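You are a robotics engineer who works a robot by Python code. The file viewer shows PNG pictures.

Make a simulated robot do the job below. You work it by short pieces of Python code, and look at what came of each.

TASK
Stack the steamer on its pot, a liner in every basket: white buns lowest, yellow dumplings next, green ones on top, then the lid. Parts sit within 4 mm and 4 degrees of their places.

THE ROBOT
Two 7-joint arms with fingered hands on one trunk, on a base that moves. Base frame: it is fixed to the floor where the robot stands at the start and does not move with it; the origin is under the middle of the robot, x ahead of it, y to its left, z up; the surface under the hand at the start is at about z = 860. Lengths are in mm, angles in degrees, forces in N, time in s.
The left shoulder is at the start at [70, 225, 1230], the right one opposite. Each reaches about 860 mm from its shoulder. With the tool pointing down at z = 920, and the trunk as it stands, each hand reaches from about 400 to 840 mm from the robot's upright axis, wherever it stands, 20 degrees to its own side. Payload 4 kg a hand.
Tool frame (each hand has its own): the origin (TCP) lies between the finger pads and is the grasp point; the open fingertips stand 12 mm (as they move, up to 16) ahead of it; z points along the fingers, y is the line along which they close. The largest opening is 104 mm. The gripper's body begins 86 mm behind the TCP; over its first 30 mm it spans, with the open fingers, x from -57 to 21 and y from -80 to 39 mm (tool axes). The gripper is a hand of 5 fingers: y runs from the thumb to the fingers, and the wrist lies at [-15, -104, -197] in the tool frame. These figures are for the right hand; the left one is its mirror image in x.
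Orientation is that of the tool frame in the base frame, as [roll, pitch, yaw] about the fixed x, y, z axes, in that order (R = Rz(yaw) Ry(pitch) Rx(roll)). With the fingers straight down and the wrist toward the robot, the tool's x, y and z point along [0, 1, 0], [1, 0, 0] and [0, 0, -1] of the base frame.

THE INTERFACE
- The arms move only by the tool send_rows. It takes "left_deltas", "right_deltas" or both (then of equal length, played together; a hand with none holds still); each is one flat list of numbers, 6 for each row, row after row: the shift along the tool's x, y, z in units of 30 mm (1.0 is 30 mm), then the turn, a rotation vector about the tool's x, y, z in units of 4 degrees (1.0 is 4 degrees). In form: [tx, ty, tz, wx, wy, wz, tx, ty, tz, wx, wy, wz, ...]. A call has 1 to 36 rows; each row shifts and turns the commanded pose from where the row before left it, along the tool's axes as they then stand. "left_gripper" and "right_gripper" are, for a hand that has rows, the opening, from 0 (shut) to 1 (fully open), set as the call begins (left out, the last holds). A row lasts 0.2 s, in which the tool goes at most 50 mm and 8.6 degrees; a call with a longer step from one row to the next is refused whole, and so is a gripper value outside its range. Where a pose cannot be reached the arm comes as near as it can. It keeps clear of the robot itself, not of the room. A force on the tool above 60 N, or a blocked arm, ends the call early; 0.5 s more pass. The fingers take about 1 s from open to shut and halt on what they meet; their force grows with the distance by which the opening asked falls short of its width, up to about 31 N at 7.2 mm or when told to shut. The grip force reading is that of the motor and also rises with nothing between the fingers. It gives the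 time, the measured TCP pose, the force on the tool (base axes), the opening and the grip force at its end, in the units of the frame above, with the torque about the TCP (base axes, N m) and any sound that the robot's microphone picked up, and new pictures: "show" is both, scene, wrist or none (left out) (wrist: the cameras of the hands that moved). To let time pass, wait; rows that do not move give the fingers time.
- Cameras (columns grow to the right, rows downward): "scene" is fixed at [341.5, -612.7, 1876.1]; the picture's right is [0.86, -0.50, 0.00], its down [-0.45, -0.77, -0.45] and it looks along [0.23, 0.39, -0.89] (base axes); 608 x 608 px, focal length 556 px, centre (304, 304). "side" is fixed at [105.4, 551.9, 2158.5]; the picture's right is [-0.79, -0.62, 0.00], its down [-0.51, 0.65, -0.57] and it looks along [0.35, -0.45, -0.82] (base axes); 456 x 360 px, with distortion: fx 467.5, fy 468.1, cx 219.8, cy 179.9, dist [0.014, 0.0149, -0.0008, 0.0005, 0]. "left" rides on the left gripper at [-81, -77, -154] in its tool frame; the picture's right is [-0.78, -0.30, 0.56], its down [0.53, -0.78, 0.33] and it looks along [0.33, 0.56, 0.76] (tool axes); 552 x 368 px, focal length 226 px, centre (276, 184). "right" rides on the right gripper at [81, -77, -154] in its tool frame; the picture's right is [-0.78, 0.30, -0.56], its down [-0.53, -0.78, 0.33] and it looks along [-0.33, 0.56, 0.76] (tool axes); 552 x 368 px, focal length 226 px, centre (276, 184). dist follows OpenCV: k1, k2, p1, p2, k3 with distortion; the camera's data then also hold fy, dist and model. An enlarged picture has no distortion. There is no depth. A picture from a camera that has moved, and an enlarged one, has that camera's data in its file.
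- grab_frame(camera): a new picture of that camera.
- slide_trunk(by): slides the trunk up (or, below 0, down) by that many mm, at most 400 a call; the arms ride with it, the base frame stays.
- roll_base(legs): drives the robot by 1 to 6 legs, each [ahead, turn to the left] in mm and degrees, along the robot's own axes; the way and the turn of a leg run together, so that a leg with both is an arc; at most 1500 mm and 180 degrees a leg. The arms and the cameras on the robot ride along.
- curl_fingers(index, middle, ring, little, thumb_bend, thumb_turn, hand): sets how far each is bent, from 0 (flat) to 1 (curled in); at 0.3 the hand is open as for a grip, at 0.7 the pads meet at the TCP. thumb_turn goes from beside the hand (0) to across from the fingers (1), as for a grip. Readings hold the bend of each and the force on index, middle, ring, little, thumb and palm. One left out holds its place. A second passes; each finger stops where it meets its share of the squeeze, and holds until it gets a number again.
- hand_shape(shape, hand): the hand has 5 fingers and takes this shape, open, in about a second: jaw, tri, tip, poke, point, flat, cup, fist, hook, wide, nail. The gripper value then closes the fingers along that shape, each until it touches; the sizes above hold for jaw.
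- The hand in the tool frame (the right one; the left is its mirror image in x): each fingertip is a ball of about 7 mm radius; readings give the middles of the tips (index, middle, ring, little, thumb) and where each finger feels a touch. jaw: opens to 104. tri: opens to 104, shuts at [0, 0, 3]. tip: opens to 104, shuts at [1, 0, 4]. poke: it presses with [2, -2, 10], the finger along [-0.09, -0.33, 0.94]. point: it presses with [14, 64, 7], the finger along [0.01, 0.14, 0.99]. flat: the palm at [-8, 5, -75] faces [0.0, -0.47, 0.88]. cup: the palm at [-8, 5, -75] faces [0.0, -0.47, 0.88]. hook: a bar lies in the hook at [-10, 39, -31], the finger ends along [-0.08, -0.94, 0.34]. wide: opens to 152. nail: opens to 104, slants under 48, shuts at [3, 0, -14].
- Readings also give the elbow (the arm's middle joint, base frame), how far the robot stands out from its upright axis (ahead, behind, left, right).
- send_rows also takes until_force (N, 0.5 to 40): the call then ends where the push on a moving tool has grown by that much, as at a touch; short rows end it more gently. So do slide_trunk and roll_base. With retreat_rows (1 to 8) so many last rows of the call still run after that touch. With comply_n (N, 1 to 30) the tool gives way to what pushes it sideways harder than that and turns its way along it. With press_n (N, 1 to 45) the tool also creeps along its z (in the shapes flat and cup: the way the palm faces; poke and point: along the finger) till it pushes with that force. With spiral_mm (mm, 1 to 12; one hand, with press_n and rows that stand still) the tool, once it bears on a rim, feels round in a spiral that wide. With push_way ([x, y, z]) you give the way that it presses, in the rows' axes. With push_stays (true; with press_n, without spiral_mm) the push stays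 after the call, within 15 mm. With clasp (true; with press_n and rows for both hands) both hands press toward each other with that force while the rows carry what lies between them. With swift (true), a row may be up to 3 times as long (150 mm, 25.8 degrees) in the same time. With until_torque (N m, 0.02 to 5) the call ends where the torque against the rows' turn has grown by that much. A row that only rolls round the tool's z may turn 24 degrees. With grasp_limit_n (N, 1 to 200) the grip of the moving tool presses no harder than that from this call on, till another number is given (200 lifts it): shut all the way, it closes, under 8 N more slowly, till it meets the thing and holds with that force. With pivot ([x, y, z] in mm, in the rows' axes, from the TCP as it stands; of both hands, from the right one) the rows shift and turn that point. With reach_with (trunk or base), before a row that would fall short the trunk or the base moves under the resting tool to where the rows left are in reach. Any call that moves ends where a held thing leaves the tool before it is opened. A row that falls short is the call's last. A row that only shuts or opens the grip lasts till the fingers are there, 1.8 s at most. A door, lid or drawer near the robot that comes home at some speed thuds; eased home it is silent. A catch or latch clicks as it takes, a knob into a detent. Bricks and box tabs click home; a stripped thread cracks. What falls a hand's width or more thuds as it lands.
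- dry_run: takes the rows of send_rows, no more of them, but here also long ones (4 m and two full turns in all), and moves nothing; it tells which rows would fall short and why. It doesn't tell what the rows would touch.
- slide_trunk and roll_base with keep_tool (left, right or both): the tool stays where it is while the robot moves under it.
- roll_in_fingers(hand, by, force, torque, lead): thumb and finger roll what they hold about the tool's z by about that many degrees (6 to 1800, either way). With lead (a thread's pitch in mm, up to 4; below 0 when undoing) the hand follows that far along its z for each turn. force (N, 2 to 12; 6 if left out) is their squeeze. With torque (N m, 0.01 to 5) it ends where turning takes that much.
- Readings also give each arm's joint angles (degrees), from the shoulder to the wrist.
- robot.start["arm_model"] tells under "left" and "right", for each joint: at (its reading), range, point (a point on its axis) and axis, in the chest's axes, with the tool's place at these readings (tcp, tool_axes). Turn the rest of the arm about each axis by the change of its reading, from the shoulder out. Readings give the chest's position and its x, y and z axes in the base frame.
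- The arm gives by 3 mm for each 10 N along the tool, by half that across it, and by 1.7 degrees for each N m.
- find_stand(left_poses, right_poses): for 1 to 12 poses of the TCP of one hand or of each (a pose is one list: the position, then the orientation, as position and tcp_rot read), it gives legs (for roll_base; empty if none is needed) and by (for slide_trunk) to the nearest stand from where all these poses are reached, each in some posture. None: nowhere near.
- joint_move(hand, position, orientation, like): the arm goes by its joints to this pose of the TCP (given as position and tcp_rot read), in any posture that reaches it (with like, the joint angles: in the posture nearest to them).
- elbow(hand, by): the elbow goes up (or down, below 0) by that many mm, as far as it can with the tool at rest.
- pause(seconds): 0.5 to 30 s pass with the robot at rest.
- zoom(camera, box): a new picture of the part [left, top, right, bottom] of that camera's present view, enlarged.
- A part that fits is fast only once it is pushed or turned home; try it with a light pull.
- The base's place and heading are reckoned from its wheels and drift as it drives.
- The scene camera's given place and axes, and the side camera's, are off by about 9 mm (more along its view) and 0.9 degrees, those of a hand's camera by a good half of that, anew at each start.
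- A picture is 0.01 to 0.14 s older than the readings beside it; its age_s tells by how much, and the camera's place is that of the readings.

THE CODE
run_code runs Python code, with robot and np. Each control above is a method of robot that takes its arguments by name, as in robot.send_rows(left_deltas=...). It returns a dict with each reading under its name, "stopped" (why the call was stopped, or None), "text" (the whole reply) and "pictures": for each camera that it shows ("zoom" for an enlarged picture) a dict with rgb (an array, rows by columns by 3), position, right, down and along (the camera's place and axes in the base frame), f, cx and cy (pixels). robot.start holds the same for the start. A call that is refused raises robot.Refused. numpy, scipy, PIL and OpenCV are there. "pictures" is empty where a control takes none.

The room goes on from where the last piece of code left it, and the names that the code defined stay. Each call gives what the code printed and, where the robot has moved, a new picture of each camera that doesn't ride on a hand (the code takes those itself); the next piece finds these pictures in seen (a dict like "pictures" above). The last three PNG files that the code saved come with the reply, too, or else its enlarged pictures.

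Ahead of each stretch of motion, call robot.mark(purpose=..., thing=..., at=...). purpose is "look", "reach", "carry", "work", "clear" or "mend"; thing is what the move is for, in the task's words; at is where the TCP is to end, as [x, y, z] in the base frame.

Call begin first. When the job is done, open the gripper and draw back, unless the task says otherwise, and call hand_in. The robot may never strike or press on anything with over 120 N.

Request:
begin()

```text
The code runs in /workdir/runs/start0.
time: 0.0
left_position: [536.5, -45.9, 1210.0]
left_tcp_rot: [-179.9, 0.0, 90.1]
left_ft_force: [0.3, 0.5, -0.1]
left_ft_torque: [0.02, -0.04, 0.03]
left_width: 103.7
left_gripper_force: 0.1
left_shape: jaw
left_bend: [0.3, 0.3, 0.3, 0.3, 0.3, 0.97]
left_finger forces: [0.0, 0.1, 0.1, 0.0, 0.0, 0.0]
left_fingertips: [[-4.6, 58.6, 2.6], [11.2, 59.2, 4.0], [28.3, 59.3, -0.1], [42.9, 57.1, -19.0], [0.1, -58.5, 1.6]]
left_joint angles: [105.9, 10.3, -77.4, 91.0, -110.9, 98.4, -103.1]
left_elbow: [382.9, 264.5, 1323.1]
right_position: [421.6, -457.2, 1142.9]
right_tcp_rot: [180.0, 0.0, 90.0]
right_ft_force: [0.2, 0.8, 0.6]
right_ft_torque: [0.0, 0.01, 0.01]
right_width: 103.7
right_gripper_force: 0.1
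right_shape: jaw
right_bend: [0.3, 0.3, 0.3, 0.3, 0.3, 0.97]
right_finger forces: [0.0, 0.0, 0.0, 0.1, 0.0, 0.0]
right_fingertips: [[6.2, 57.9, 2.7], [-10.5, 59.7, 4.2], [-27.8, 59.3, 0.1], [-43.4, 57.5, -19.4], [-0.1, -59.3, 2.3]]
right_joint angles: [36.5, 113.1, -29.7, 117.6, 99.5, -53.7, 18.4]
right_elbow: [14.1, -532.6, 1336.2]
trunk travel left (down, up): [-725.0, 215.0]
robot x, y, heading: [-3.2, -1.2, -0.1]
stands out: [612.0, 270.0, 328.0, 604.0]
chest position: [-0.5, 0.2, 1229.2]
chest axes: [[1.0, 0.0, -0.0002], [0.0, 1.0, 0.0002], [0.0002, -0.0002, 1.0]]
at 0 s; pictures: scene, side
```

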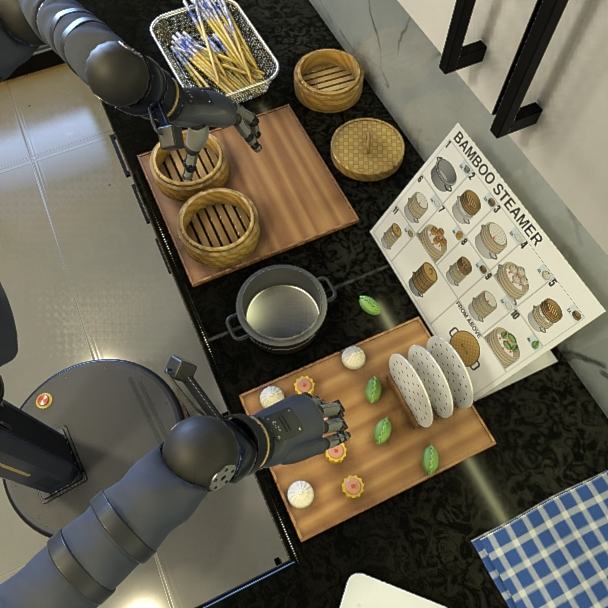

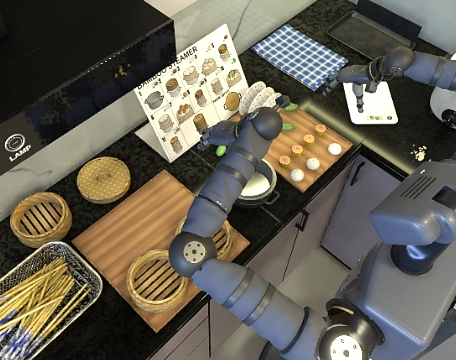

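```python
from PIL import Image
import cv2, os
print(robot.start.keys())
print(robot.start['pictures'].keys())
for k,v in robot.start['pictures'].items():
    print(k,{a:b for a,b in v.items() if a!='rgb'})
z=robot.zoom(camera='scene',box=[360,115,608,410])
print({a:b for a,b in z['pictures']['zoom'].items() if a!='rgb'}, z['pictures']['zoom']['rgb'].shape)
print(z['text'])
print(robot.start['arm_model'])
```

```text
dict_keys(['stopped', 'text', 'time', 'left_position', 'left_tcp_rot', 'left_ft_force', 'left_ft_torque', 'left_width', 'left_gripper_force', 'left_shape', 'left_bend', 'left_finger forces', 'left_fingertips', 'left_joint angles', 'left_elbow', 'right_position', 'right_tcp_rot', 'right_ft_force', 'right_ft_torque', 'right_width', 'right_gripper_force', 'right_shape', 'right_bend', 'right_finger forces', 'right_fingertips', 'right_joint angles', 'right_elbow', 'trunk travel left (down, up)', 'robot x, y, heading', 'stands out', 'chest position', 'chest axes', 'pictures', 'arm_model'])
dict_keys(['scene', 'right', 'left', 'side'])
scene {'position': array([ 341.5, -612.7, 1876.1]), 'right': array([ 0.8637, -0.5041,  0.    ]), 'down': array([-0.4503, -0.7716, -0.4493]), 'along': array([ 0.2265,  0.388 , -0.8934]), 'f': 556.5, 'cx': 304.0, 'cy': 304.0, 'age_s': 0.032}
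right {'position': array([ 344.6, -375.4, 1296.1]), 'right': array([ 0.2957, -0.7765,  0.5564]), 'down': array([-0.777 , -0.5344, -0.3327]), 'along': array([ 0.5557, -0.3339, -0.7614]), 'f': 225.9, 'cx': 276.0, 'cy': 184.0, 'age_s': 0.036}
left {'position': array([ 459. , -126.4, 1365.1]), 'right': array([-0.2952, -0.776 , -0.5575]), 'down': array([-0.7774,  0.5342, -0.3321]), 'along': array([ 0.5554,  0.3353, -0.7609]), 'f': 225.9, 'cx': 276.0, 'cy': 184.0, 'age_s': 0.028}
side {'position': array([ 105.4,  551.9, 2158.5]), 'right': array([-0.7879, -0.6158,  0.    ]), 'down': array([-0.5076,  0.6494, -0.5662]), 'along': array([ 0.3487, -0.4461, -0.8242]), 'f': 467.5, 'cx': 219.8, 'cy': 179.9, 'fy': 468.1, 'dist': array([ 0.014 ,  0.0149, -0.0008,  0.0005,  0.    ]), 'model': 'radial', 'age_s': 0.028}
{'position': array([ 341.5, -612.7, 1876.1]), 'right': array([ 0.8637, -0.5041,  0.    ]), 'down': array([-0.4503, -0.7716, -0.4493]), 'along': array([ 0.2265,  0.388 , -0.8934]), 'f': 1147.0, 'cx': -18.5, 'cy': 389.5, 'age_s': 0.032} (608, 608, 3)
2.06 times; it has an f, cx and cy of its own
{'left': {'at': [105.86, 10.26, -77.44, 91.03, -110.86, 98.44, -103.08], 'range': [[-66.0, 170.0], [-23.0, 147.0], [-147.0, 147.0], [2.0, 144.0], [-164.0, 164.0], [-115.0, 115.0], [-172.0, 172.0]], 'point': [[69.8, 155.2, 0.0], [69.8, 225.2, 0.0], [163.5, 242.9, 26.7], [384.3, 264.9, 93.9], [412.3, 172.5, 124.4], [431.4, -30.6, 177.5], [464.5, -30.6, 133.6]], 'axis': [[0.0, -1.0, 0.0002], [-0.2734, 0.0002, 0.9619], [-0.9465, -0.1782, -0.269], [0.3041, -0.2142, -0.9282], [-0.0907, 0.9635, -0.252], [0.7778, 0.2266, 0.5862], [-0.6018, 0.0, 0.7986]], 'slides': [False, False, False, False, False, False, False], 'tcp': [535.9, -45.6, -19.7], 'tool_axes': [[-0.0003, 1.0, -0.0002], [1.0, 0.0003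, 0.0], [0.0, -0.0002, -1.0]]}, 'right': {'at': [36.53, 113.1, -29.69, 117.59, 99.54, -53.71, 18.35], 'range': [[-66.0, 170.0], [-23.0, 147.0], [-147.0, 147.0], [2.0, 144.0], [-164.0, 164.0], [-115.0, 115.0], [-172.0, 172.0]], 'point': [[69.8, -154.8, 0.1], [69.8, -224.8, 0.1], [46.7, -315.8, 31.3], [12.1, -532.2, 107.2], [112.9, -525.1, 113.0], [316.8, -471.6, 110.5], [349.9, -471.6, 66.5]], 'axis': [[0.0, -1.0, 0.0002], [-0.8034, -0.0001, -0.5954], [-0.2336, -0.9198, 0.3154], [-0.0778, 0.341, 0.9368], [0.9672, 0.2538, -0.0121], [0.2515, -0.9491, 0.1894], [0.602, 0.0001, -0.7985]], 'slides': [False, False, False, False, False, False, False], 'tcp': [421.3, -456.6, -86.8], 'tool_axes': [[-0.0001, 1.0, 0.0001], [1.0, 0.0001, 0.0002], [0.0002, 0.0001, -1.0]]}}
at 0 s; pictures: 002_zoom.png
```

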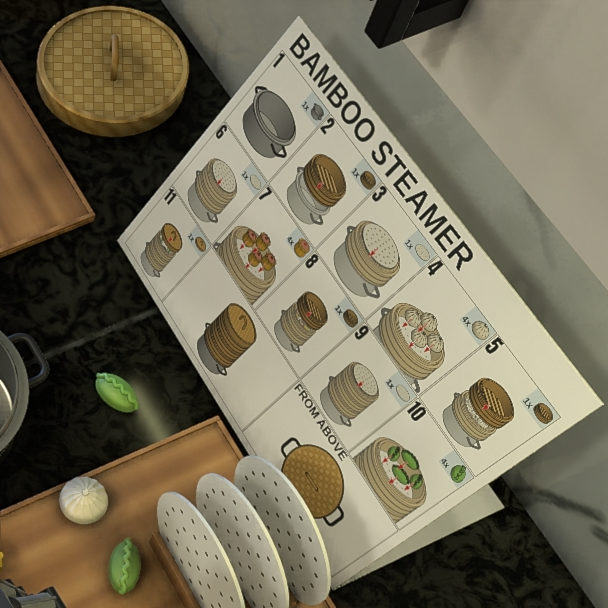

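```python
def mosaic(cam, box, tile=100, scale=6):
    x0,y0,x1,y1=box
    W=int((x1-x0)*scale);H=int((y1-y0)*scale)
    out=np.zeros((H,W,3),np.uint8)
    base=robot.start['pictures'][cam]
    sz=base['rgb'].shape
    for ty in range(y0,y1,tile-6):
        for tx in range(x0,x1,tile-6):
            a=min(tx,sz[1]-tile);b=min(ty,sz[0]-tile)
            p=robot.zoom(camera=cam,box=[a,b,a+tile,b+tile])['pictures']['zoom']
            s=p['f']/base['f']
            # out pixel (u,v) centre-based: src=(x0+u/scale)
            M=np.array([[s/scale,0,p['cx']+s*(x0-base['cx'])],[0,s/scale,p['cy']+s*(y0-base['cy'])]])
            im=cv2.warpAffine(p['rgb'],M,(W,H),flags=cv2.INTER_LINEAR|cv2.WARP_INVERSE_MAP)
            m=cv2.warpAffine(np.ones(p['rgb'].shape[:2],np.uint8),M,(W,H),flags=cv2.INTER_NEAREST|cv2.WARP_INVERSE_MAP)
            m=cv2.erode(m,np.ones((5,5),np.uint8))
            out[m>0]=im[m>0]
    P=dict(base); P['rgb']=out; P['f']=base['f']*scale; P['cx']=(base['cx']-x0)*scale; P['cy']=(base['cy']-y0)*scale
    return P
ms=mosaic('scene',[360,115,608,410])
src=np.array([[458-360,123-115],[605.5-360,311-115],[474-360,401-115],[370-360,233.5-115]],np.float32)*6
dst=np.array([[0,0],[1600,0],[1600,1130],[0,1130]],np.float32)
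Hm=cv2.getPerspectiveTransform(src,dst)
im=cv2.warpPerspective(ms['rgb'],Hm,(1600,1130),flags=cv2.INTER_CUBIC)
Image.fromarray(im).save('sheet.png')
```

```text
at 0 s; pictures: sheet.png
```

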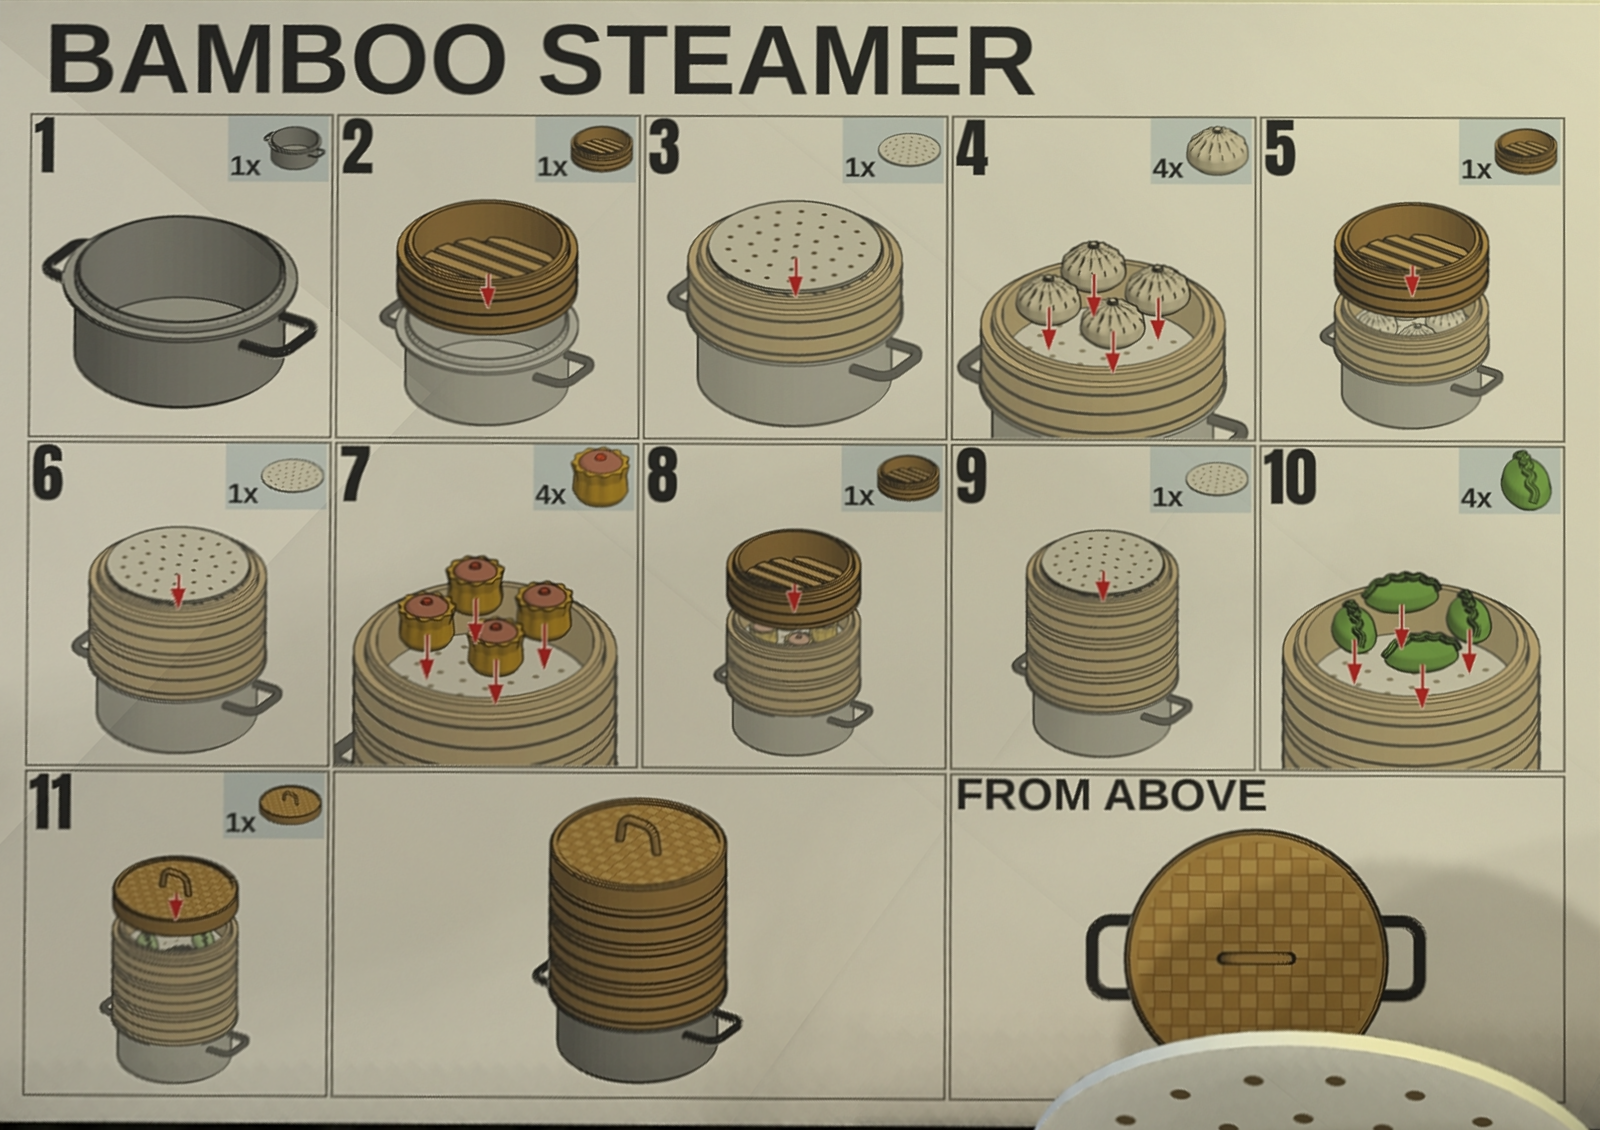

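```python
S0=robot.start['pictures']
im=np.vstack([S0['left']['rgb'],S0['right']['rgb']])
Image.fromarray(im).resize((552*2,368*4),Image.LANCZOS).save('hands.png')
mA=mosaic('scene',[130,30,420,370],scale=5)
Image.fromarray(mA['rgb']).save('mA.png')
mB=mosaic('scene',[220,280,510,550],scale=5)
Image.fromarray(mB['rgb']).save('mB.png')
```

```text
at 0 s; pictures: hands.png, mA.png, mB.png
```

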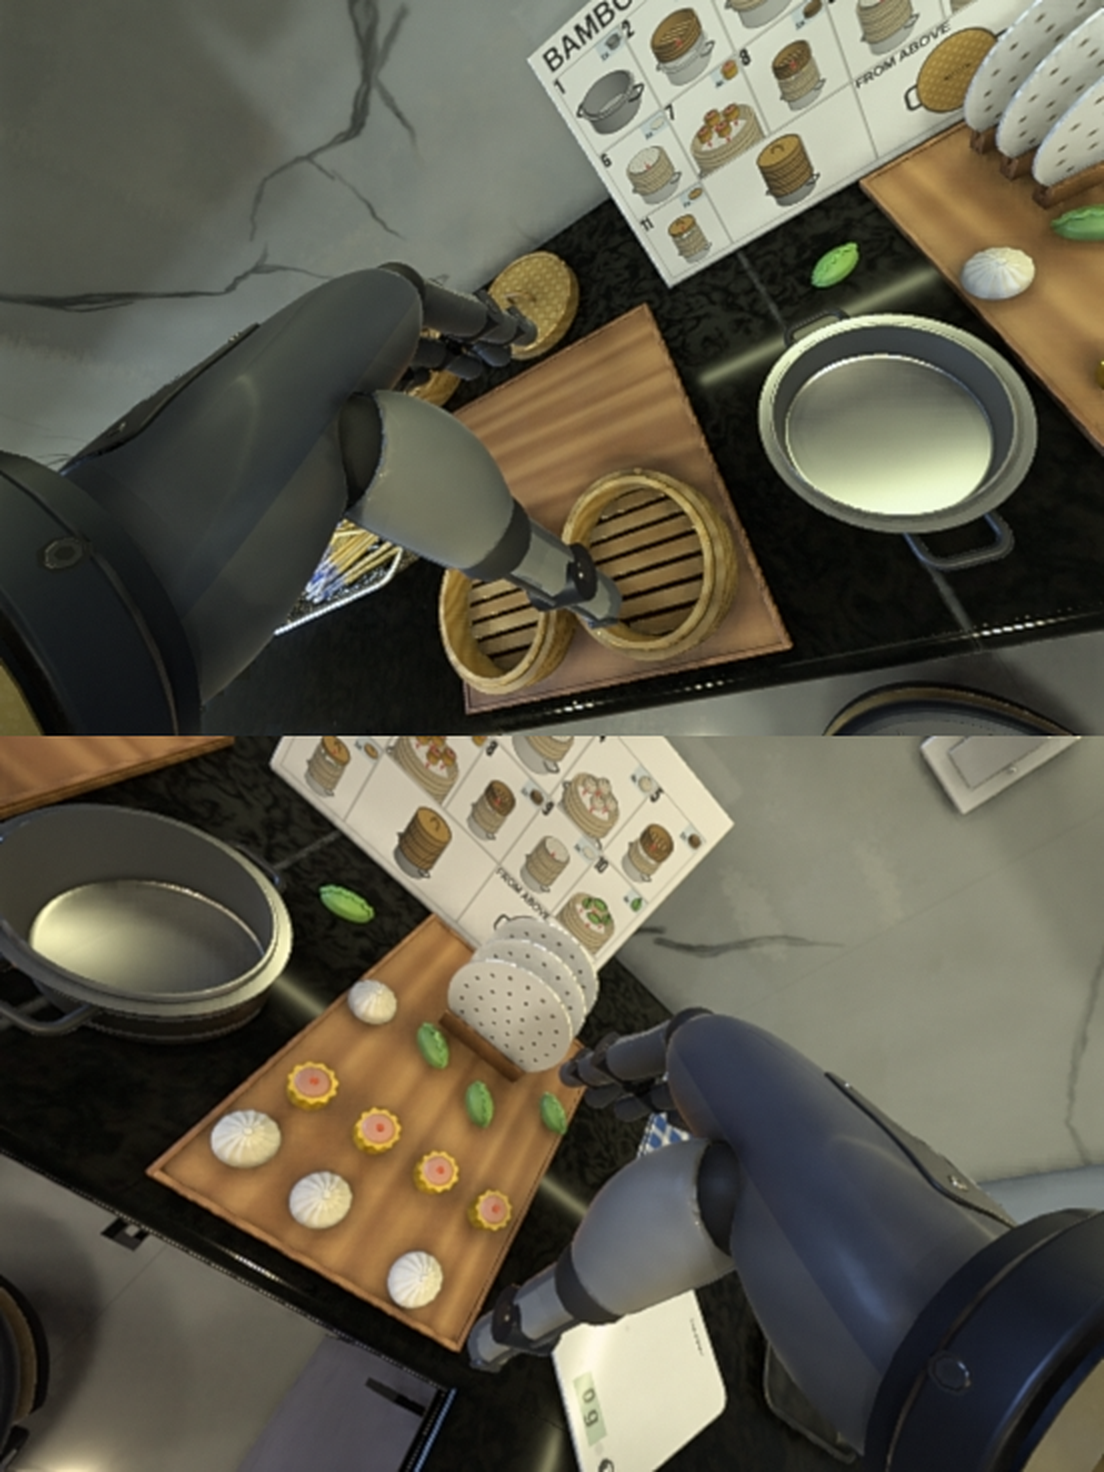

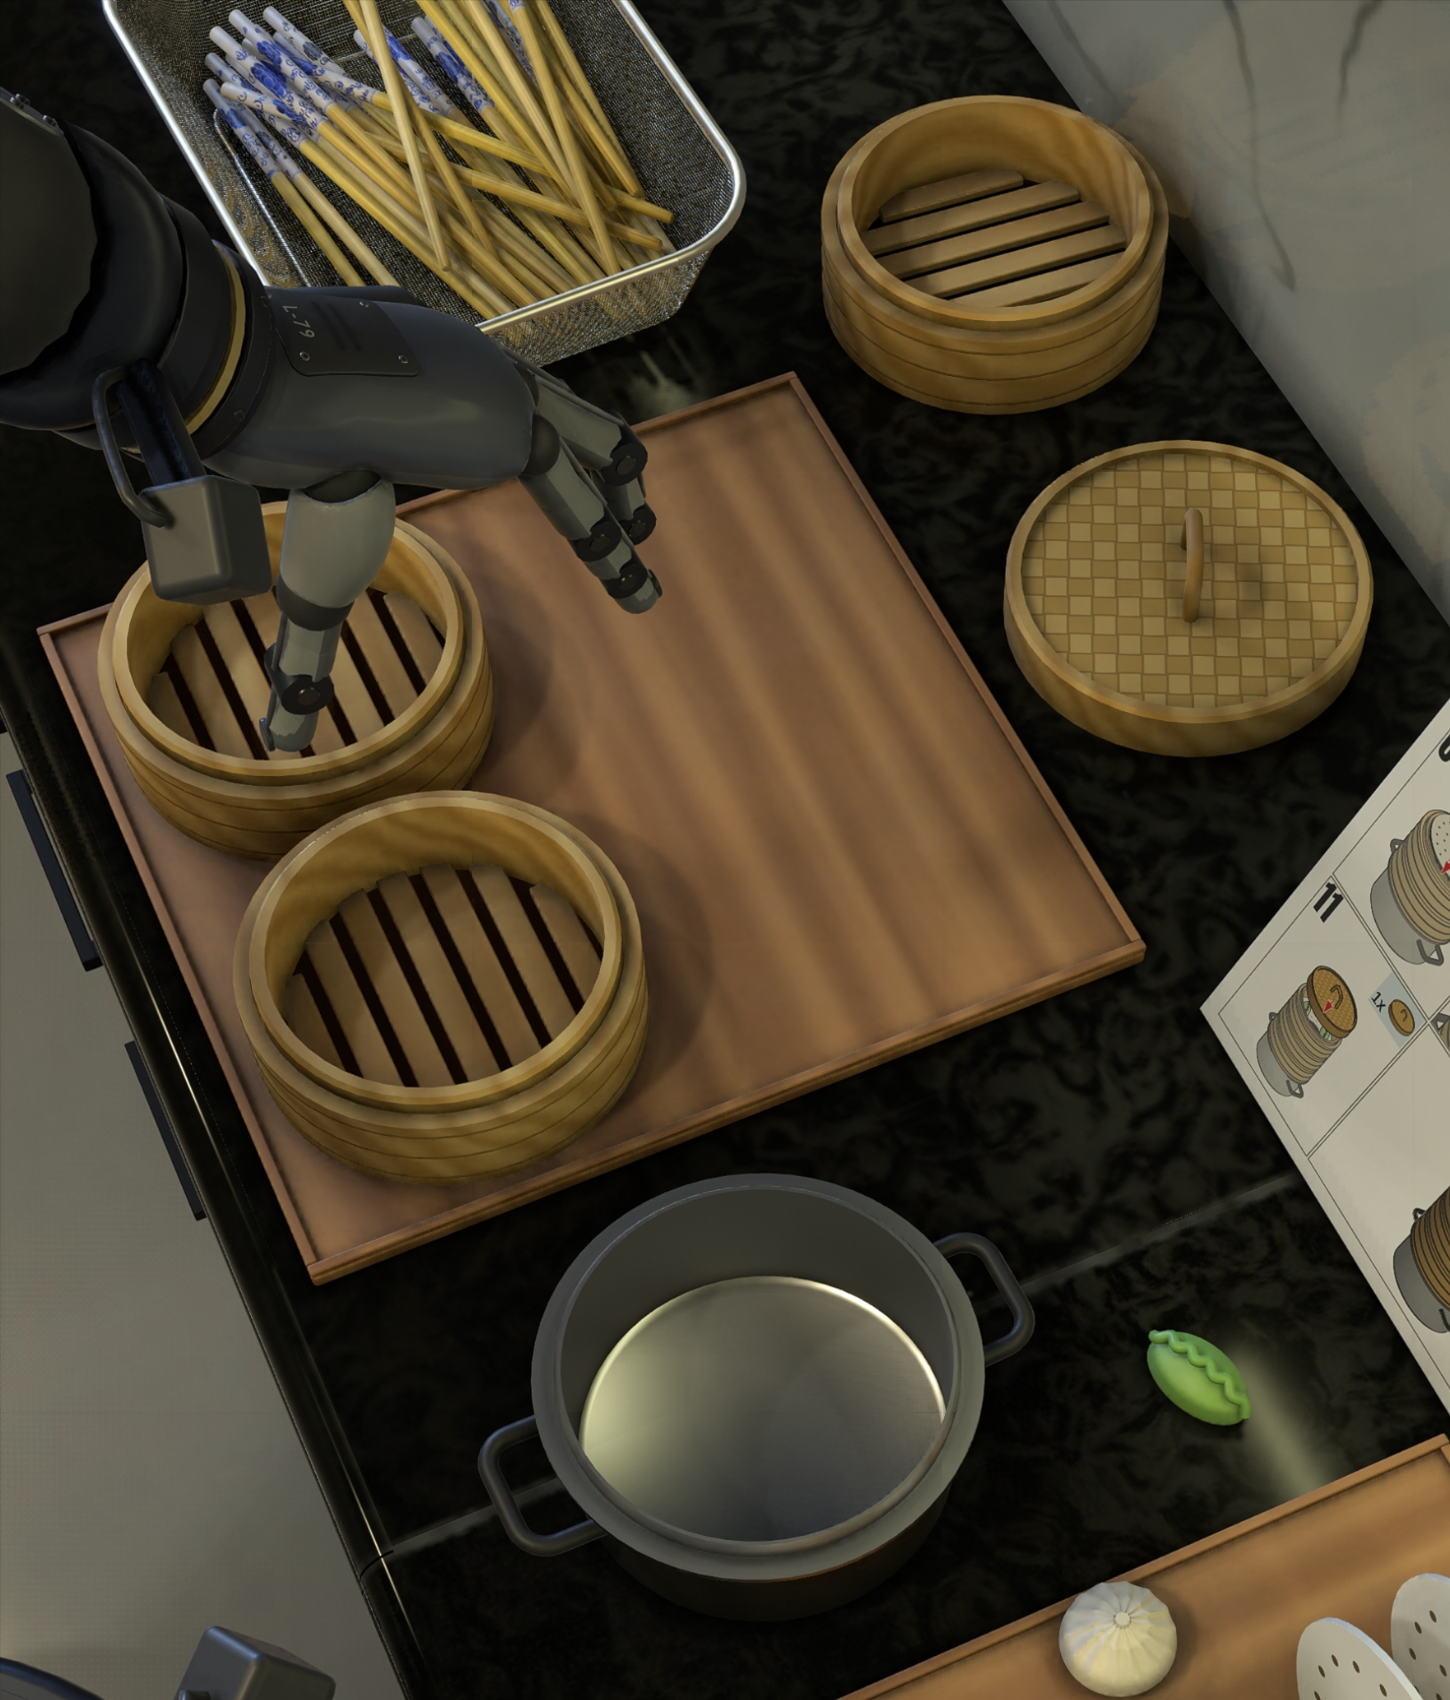

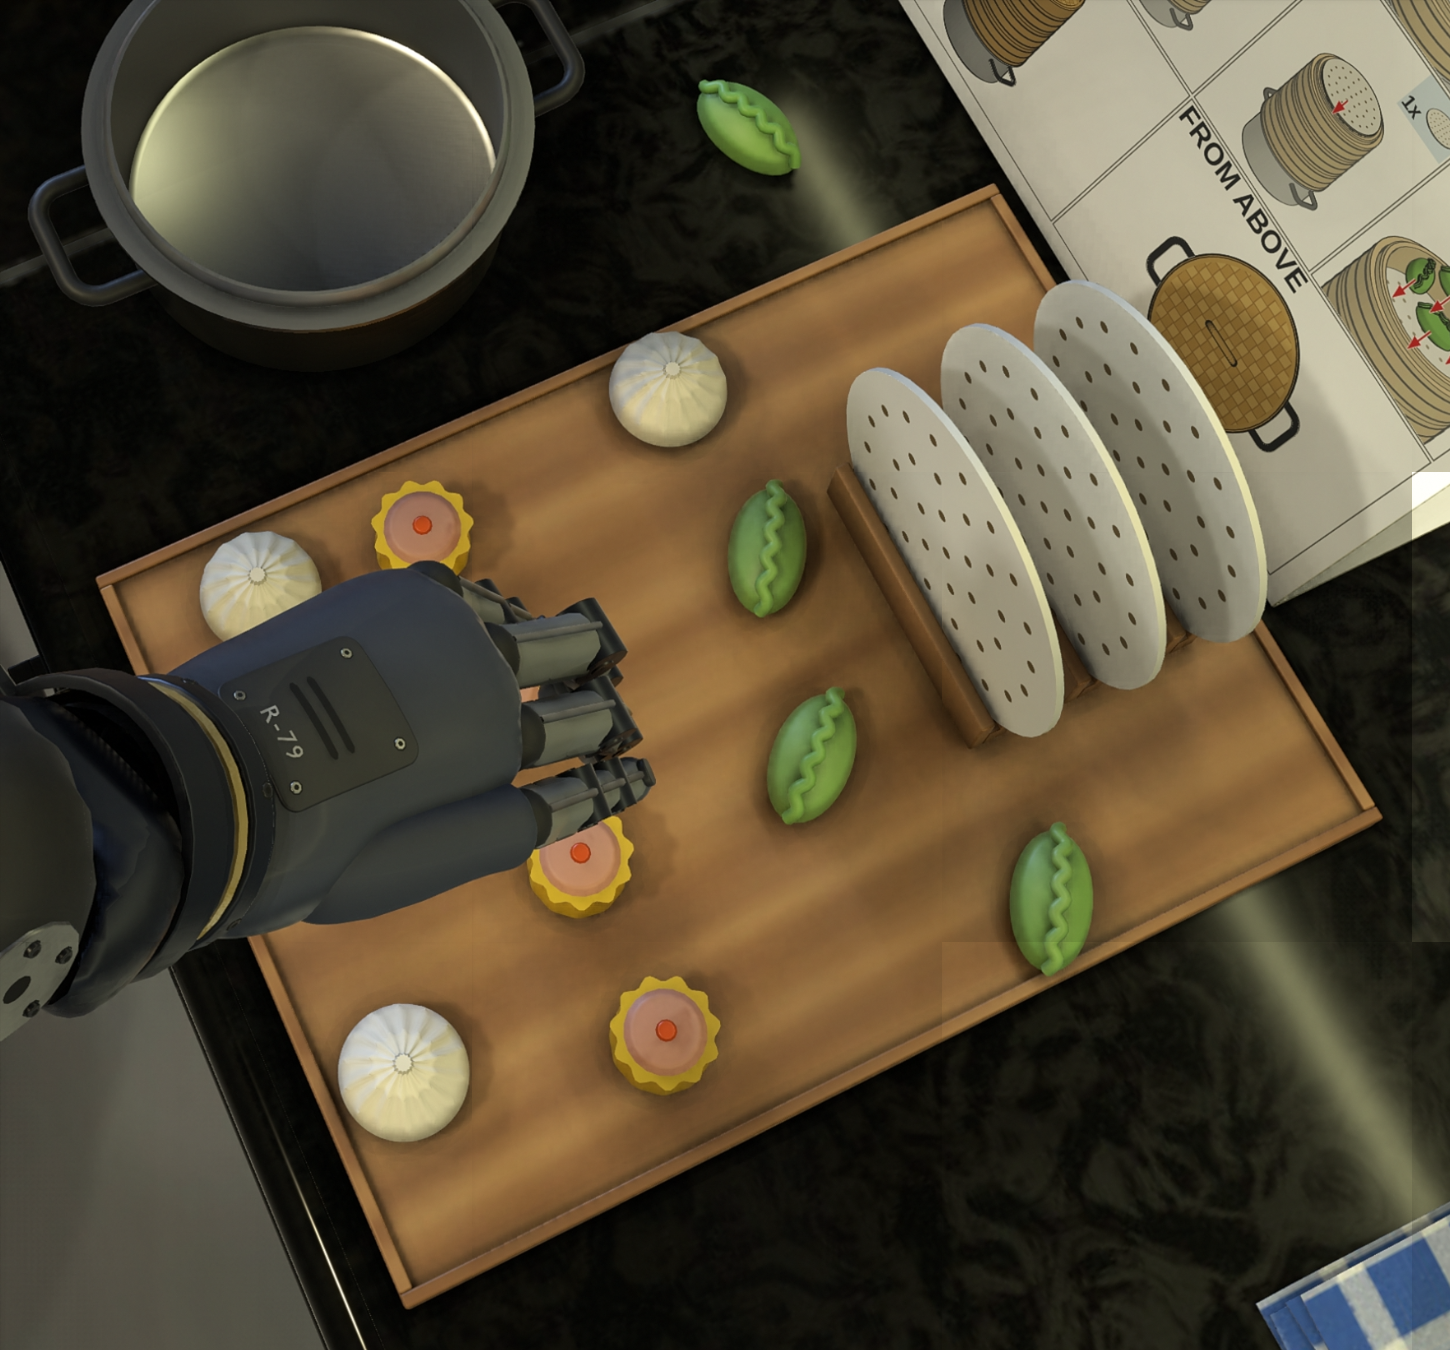

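```python
def mosaic(cam, box, tile=90, scale=5, base=None):
    x0,y0,x1,y1=box
    W=int((x1-x0)*scale);H=int((y1-y0)*scale)
    out=np.zeros((H,W,3),np.float32); wt=np.zeros((H,W),np.float32)
    if base is None: base=robot.start['pictures'][cam]
    sz=base['rgb'].shape
    last=None
    for ty in range(y0,y1,tile-10):
        for tx in range(x0,x1,tile-10):
            a=max(0,min(tx-2,sz[1]-tile));b=max(0,min(ty-2,sz[0]-tile))
            p=robot.zoom(camera=cam,box=[a,b,a+tile,b+tile])['pictures']['zoom']
            last=p
            s=p['f']/base['f']
            # continuous pixel coords: pixel i covers [i,i+1]
            k=s/scale
            M=np.array([[k,0,p['cx']+s*(x0-base['cx'])+0.5*k-0.5],[0,k,p['cy']+s*(y0-base['cy'])+0.5*k-0.5]])
            im=cv2.warpAffine(p['rgb'],M,(W,H),flags=cv2.INTER_LINEAR|cv2.WARP_INVERSE_MAP)
            h,w=p['rgb'].shape[:2]
            ww=np.minimum.outer(np.minimum(np.arange(h),np.arange(h)[::-1]),np.minimum(np.arange(w),np.arange(w)[::-1])).astype(np.float32)
            ww=np.clip(ww-2,0,40)
            m=cv2.warpAffine(ww,M,(W,H),flags=cv2.INTER_LINEAR|cv2.WARP_INVERSE_MAP)
            out+=im*m[...,None]; wt+=m
    out=(out/np.maximum(wt,1e-6)[...,None]).astype(np.uint8)
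    P={k:last[k] for k in ['position','right','down','along']}
    P['rgb']=out; P['f']=base['f']*scale; P['cx']=(base['cx']-x0)*scale; P['cy']=(base['cy']-y0)*scale; P['cam']=cam
    return P
mL=mosaic('left',[200,0,552,368],scale=4,tile=70)
Image.fromarray(mL['rgb']).save('mL.png')
mR=mosaic('right',[0,0,380,330],scale=4,tile=70)
Image.fromarray(mR['rgb']).save('mR.png')
mS=mosaic('side',[0,30,400,350],scale=4,tile=80)
Image.fromarray(mS['rgb']).save('mS.png')
```

```text
at 0 s; pictures: mL.png, mR.png, mS.png
```

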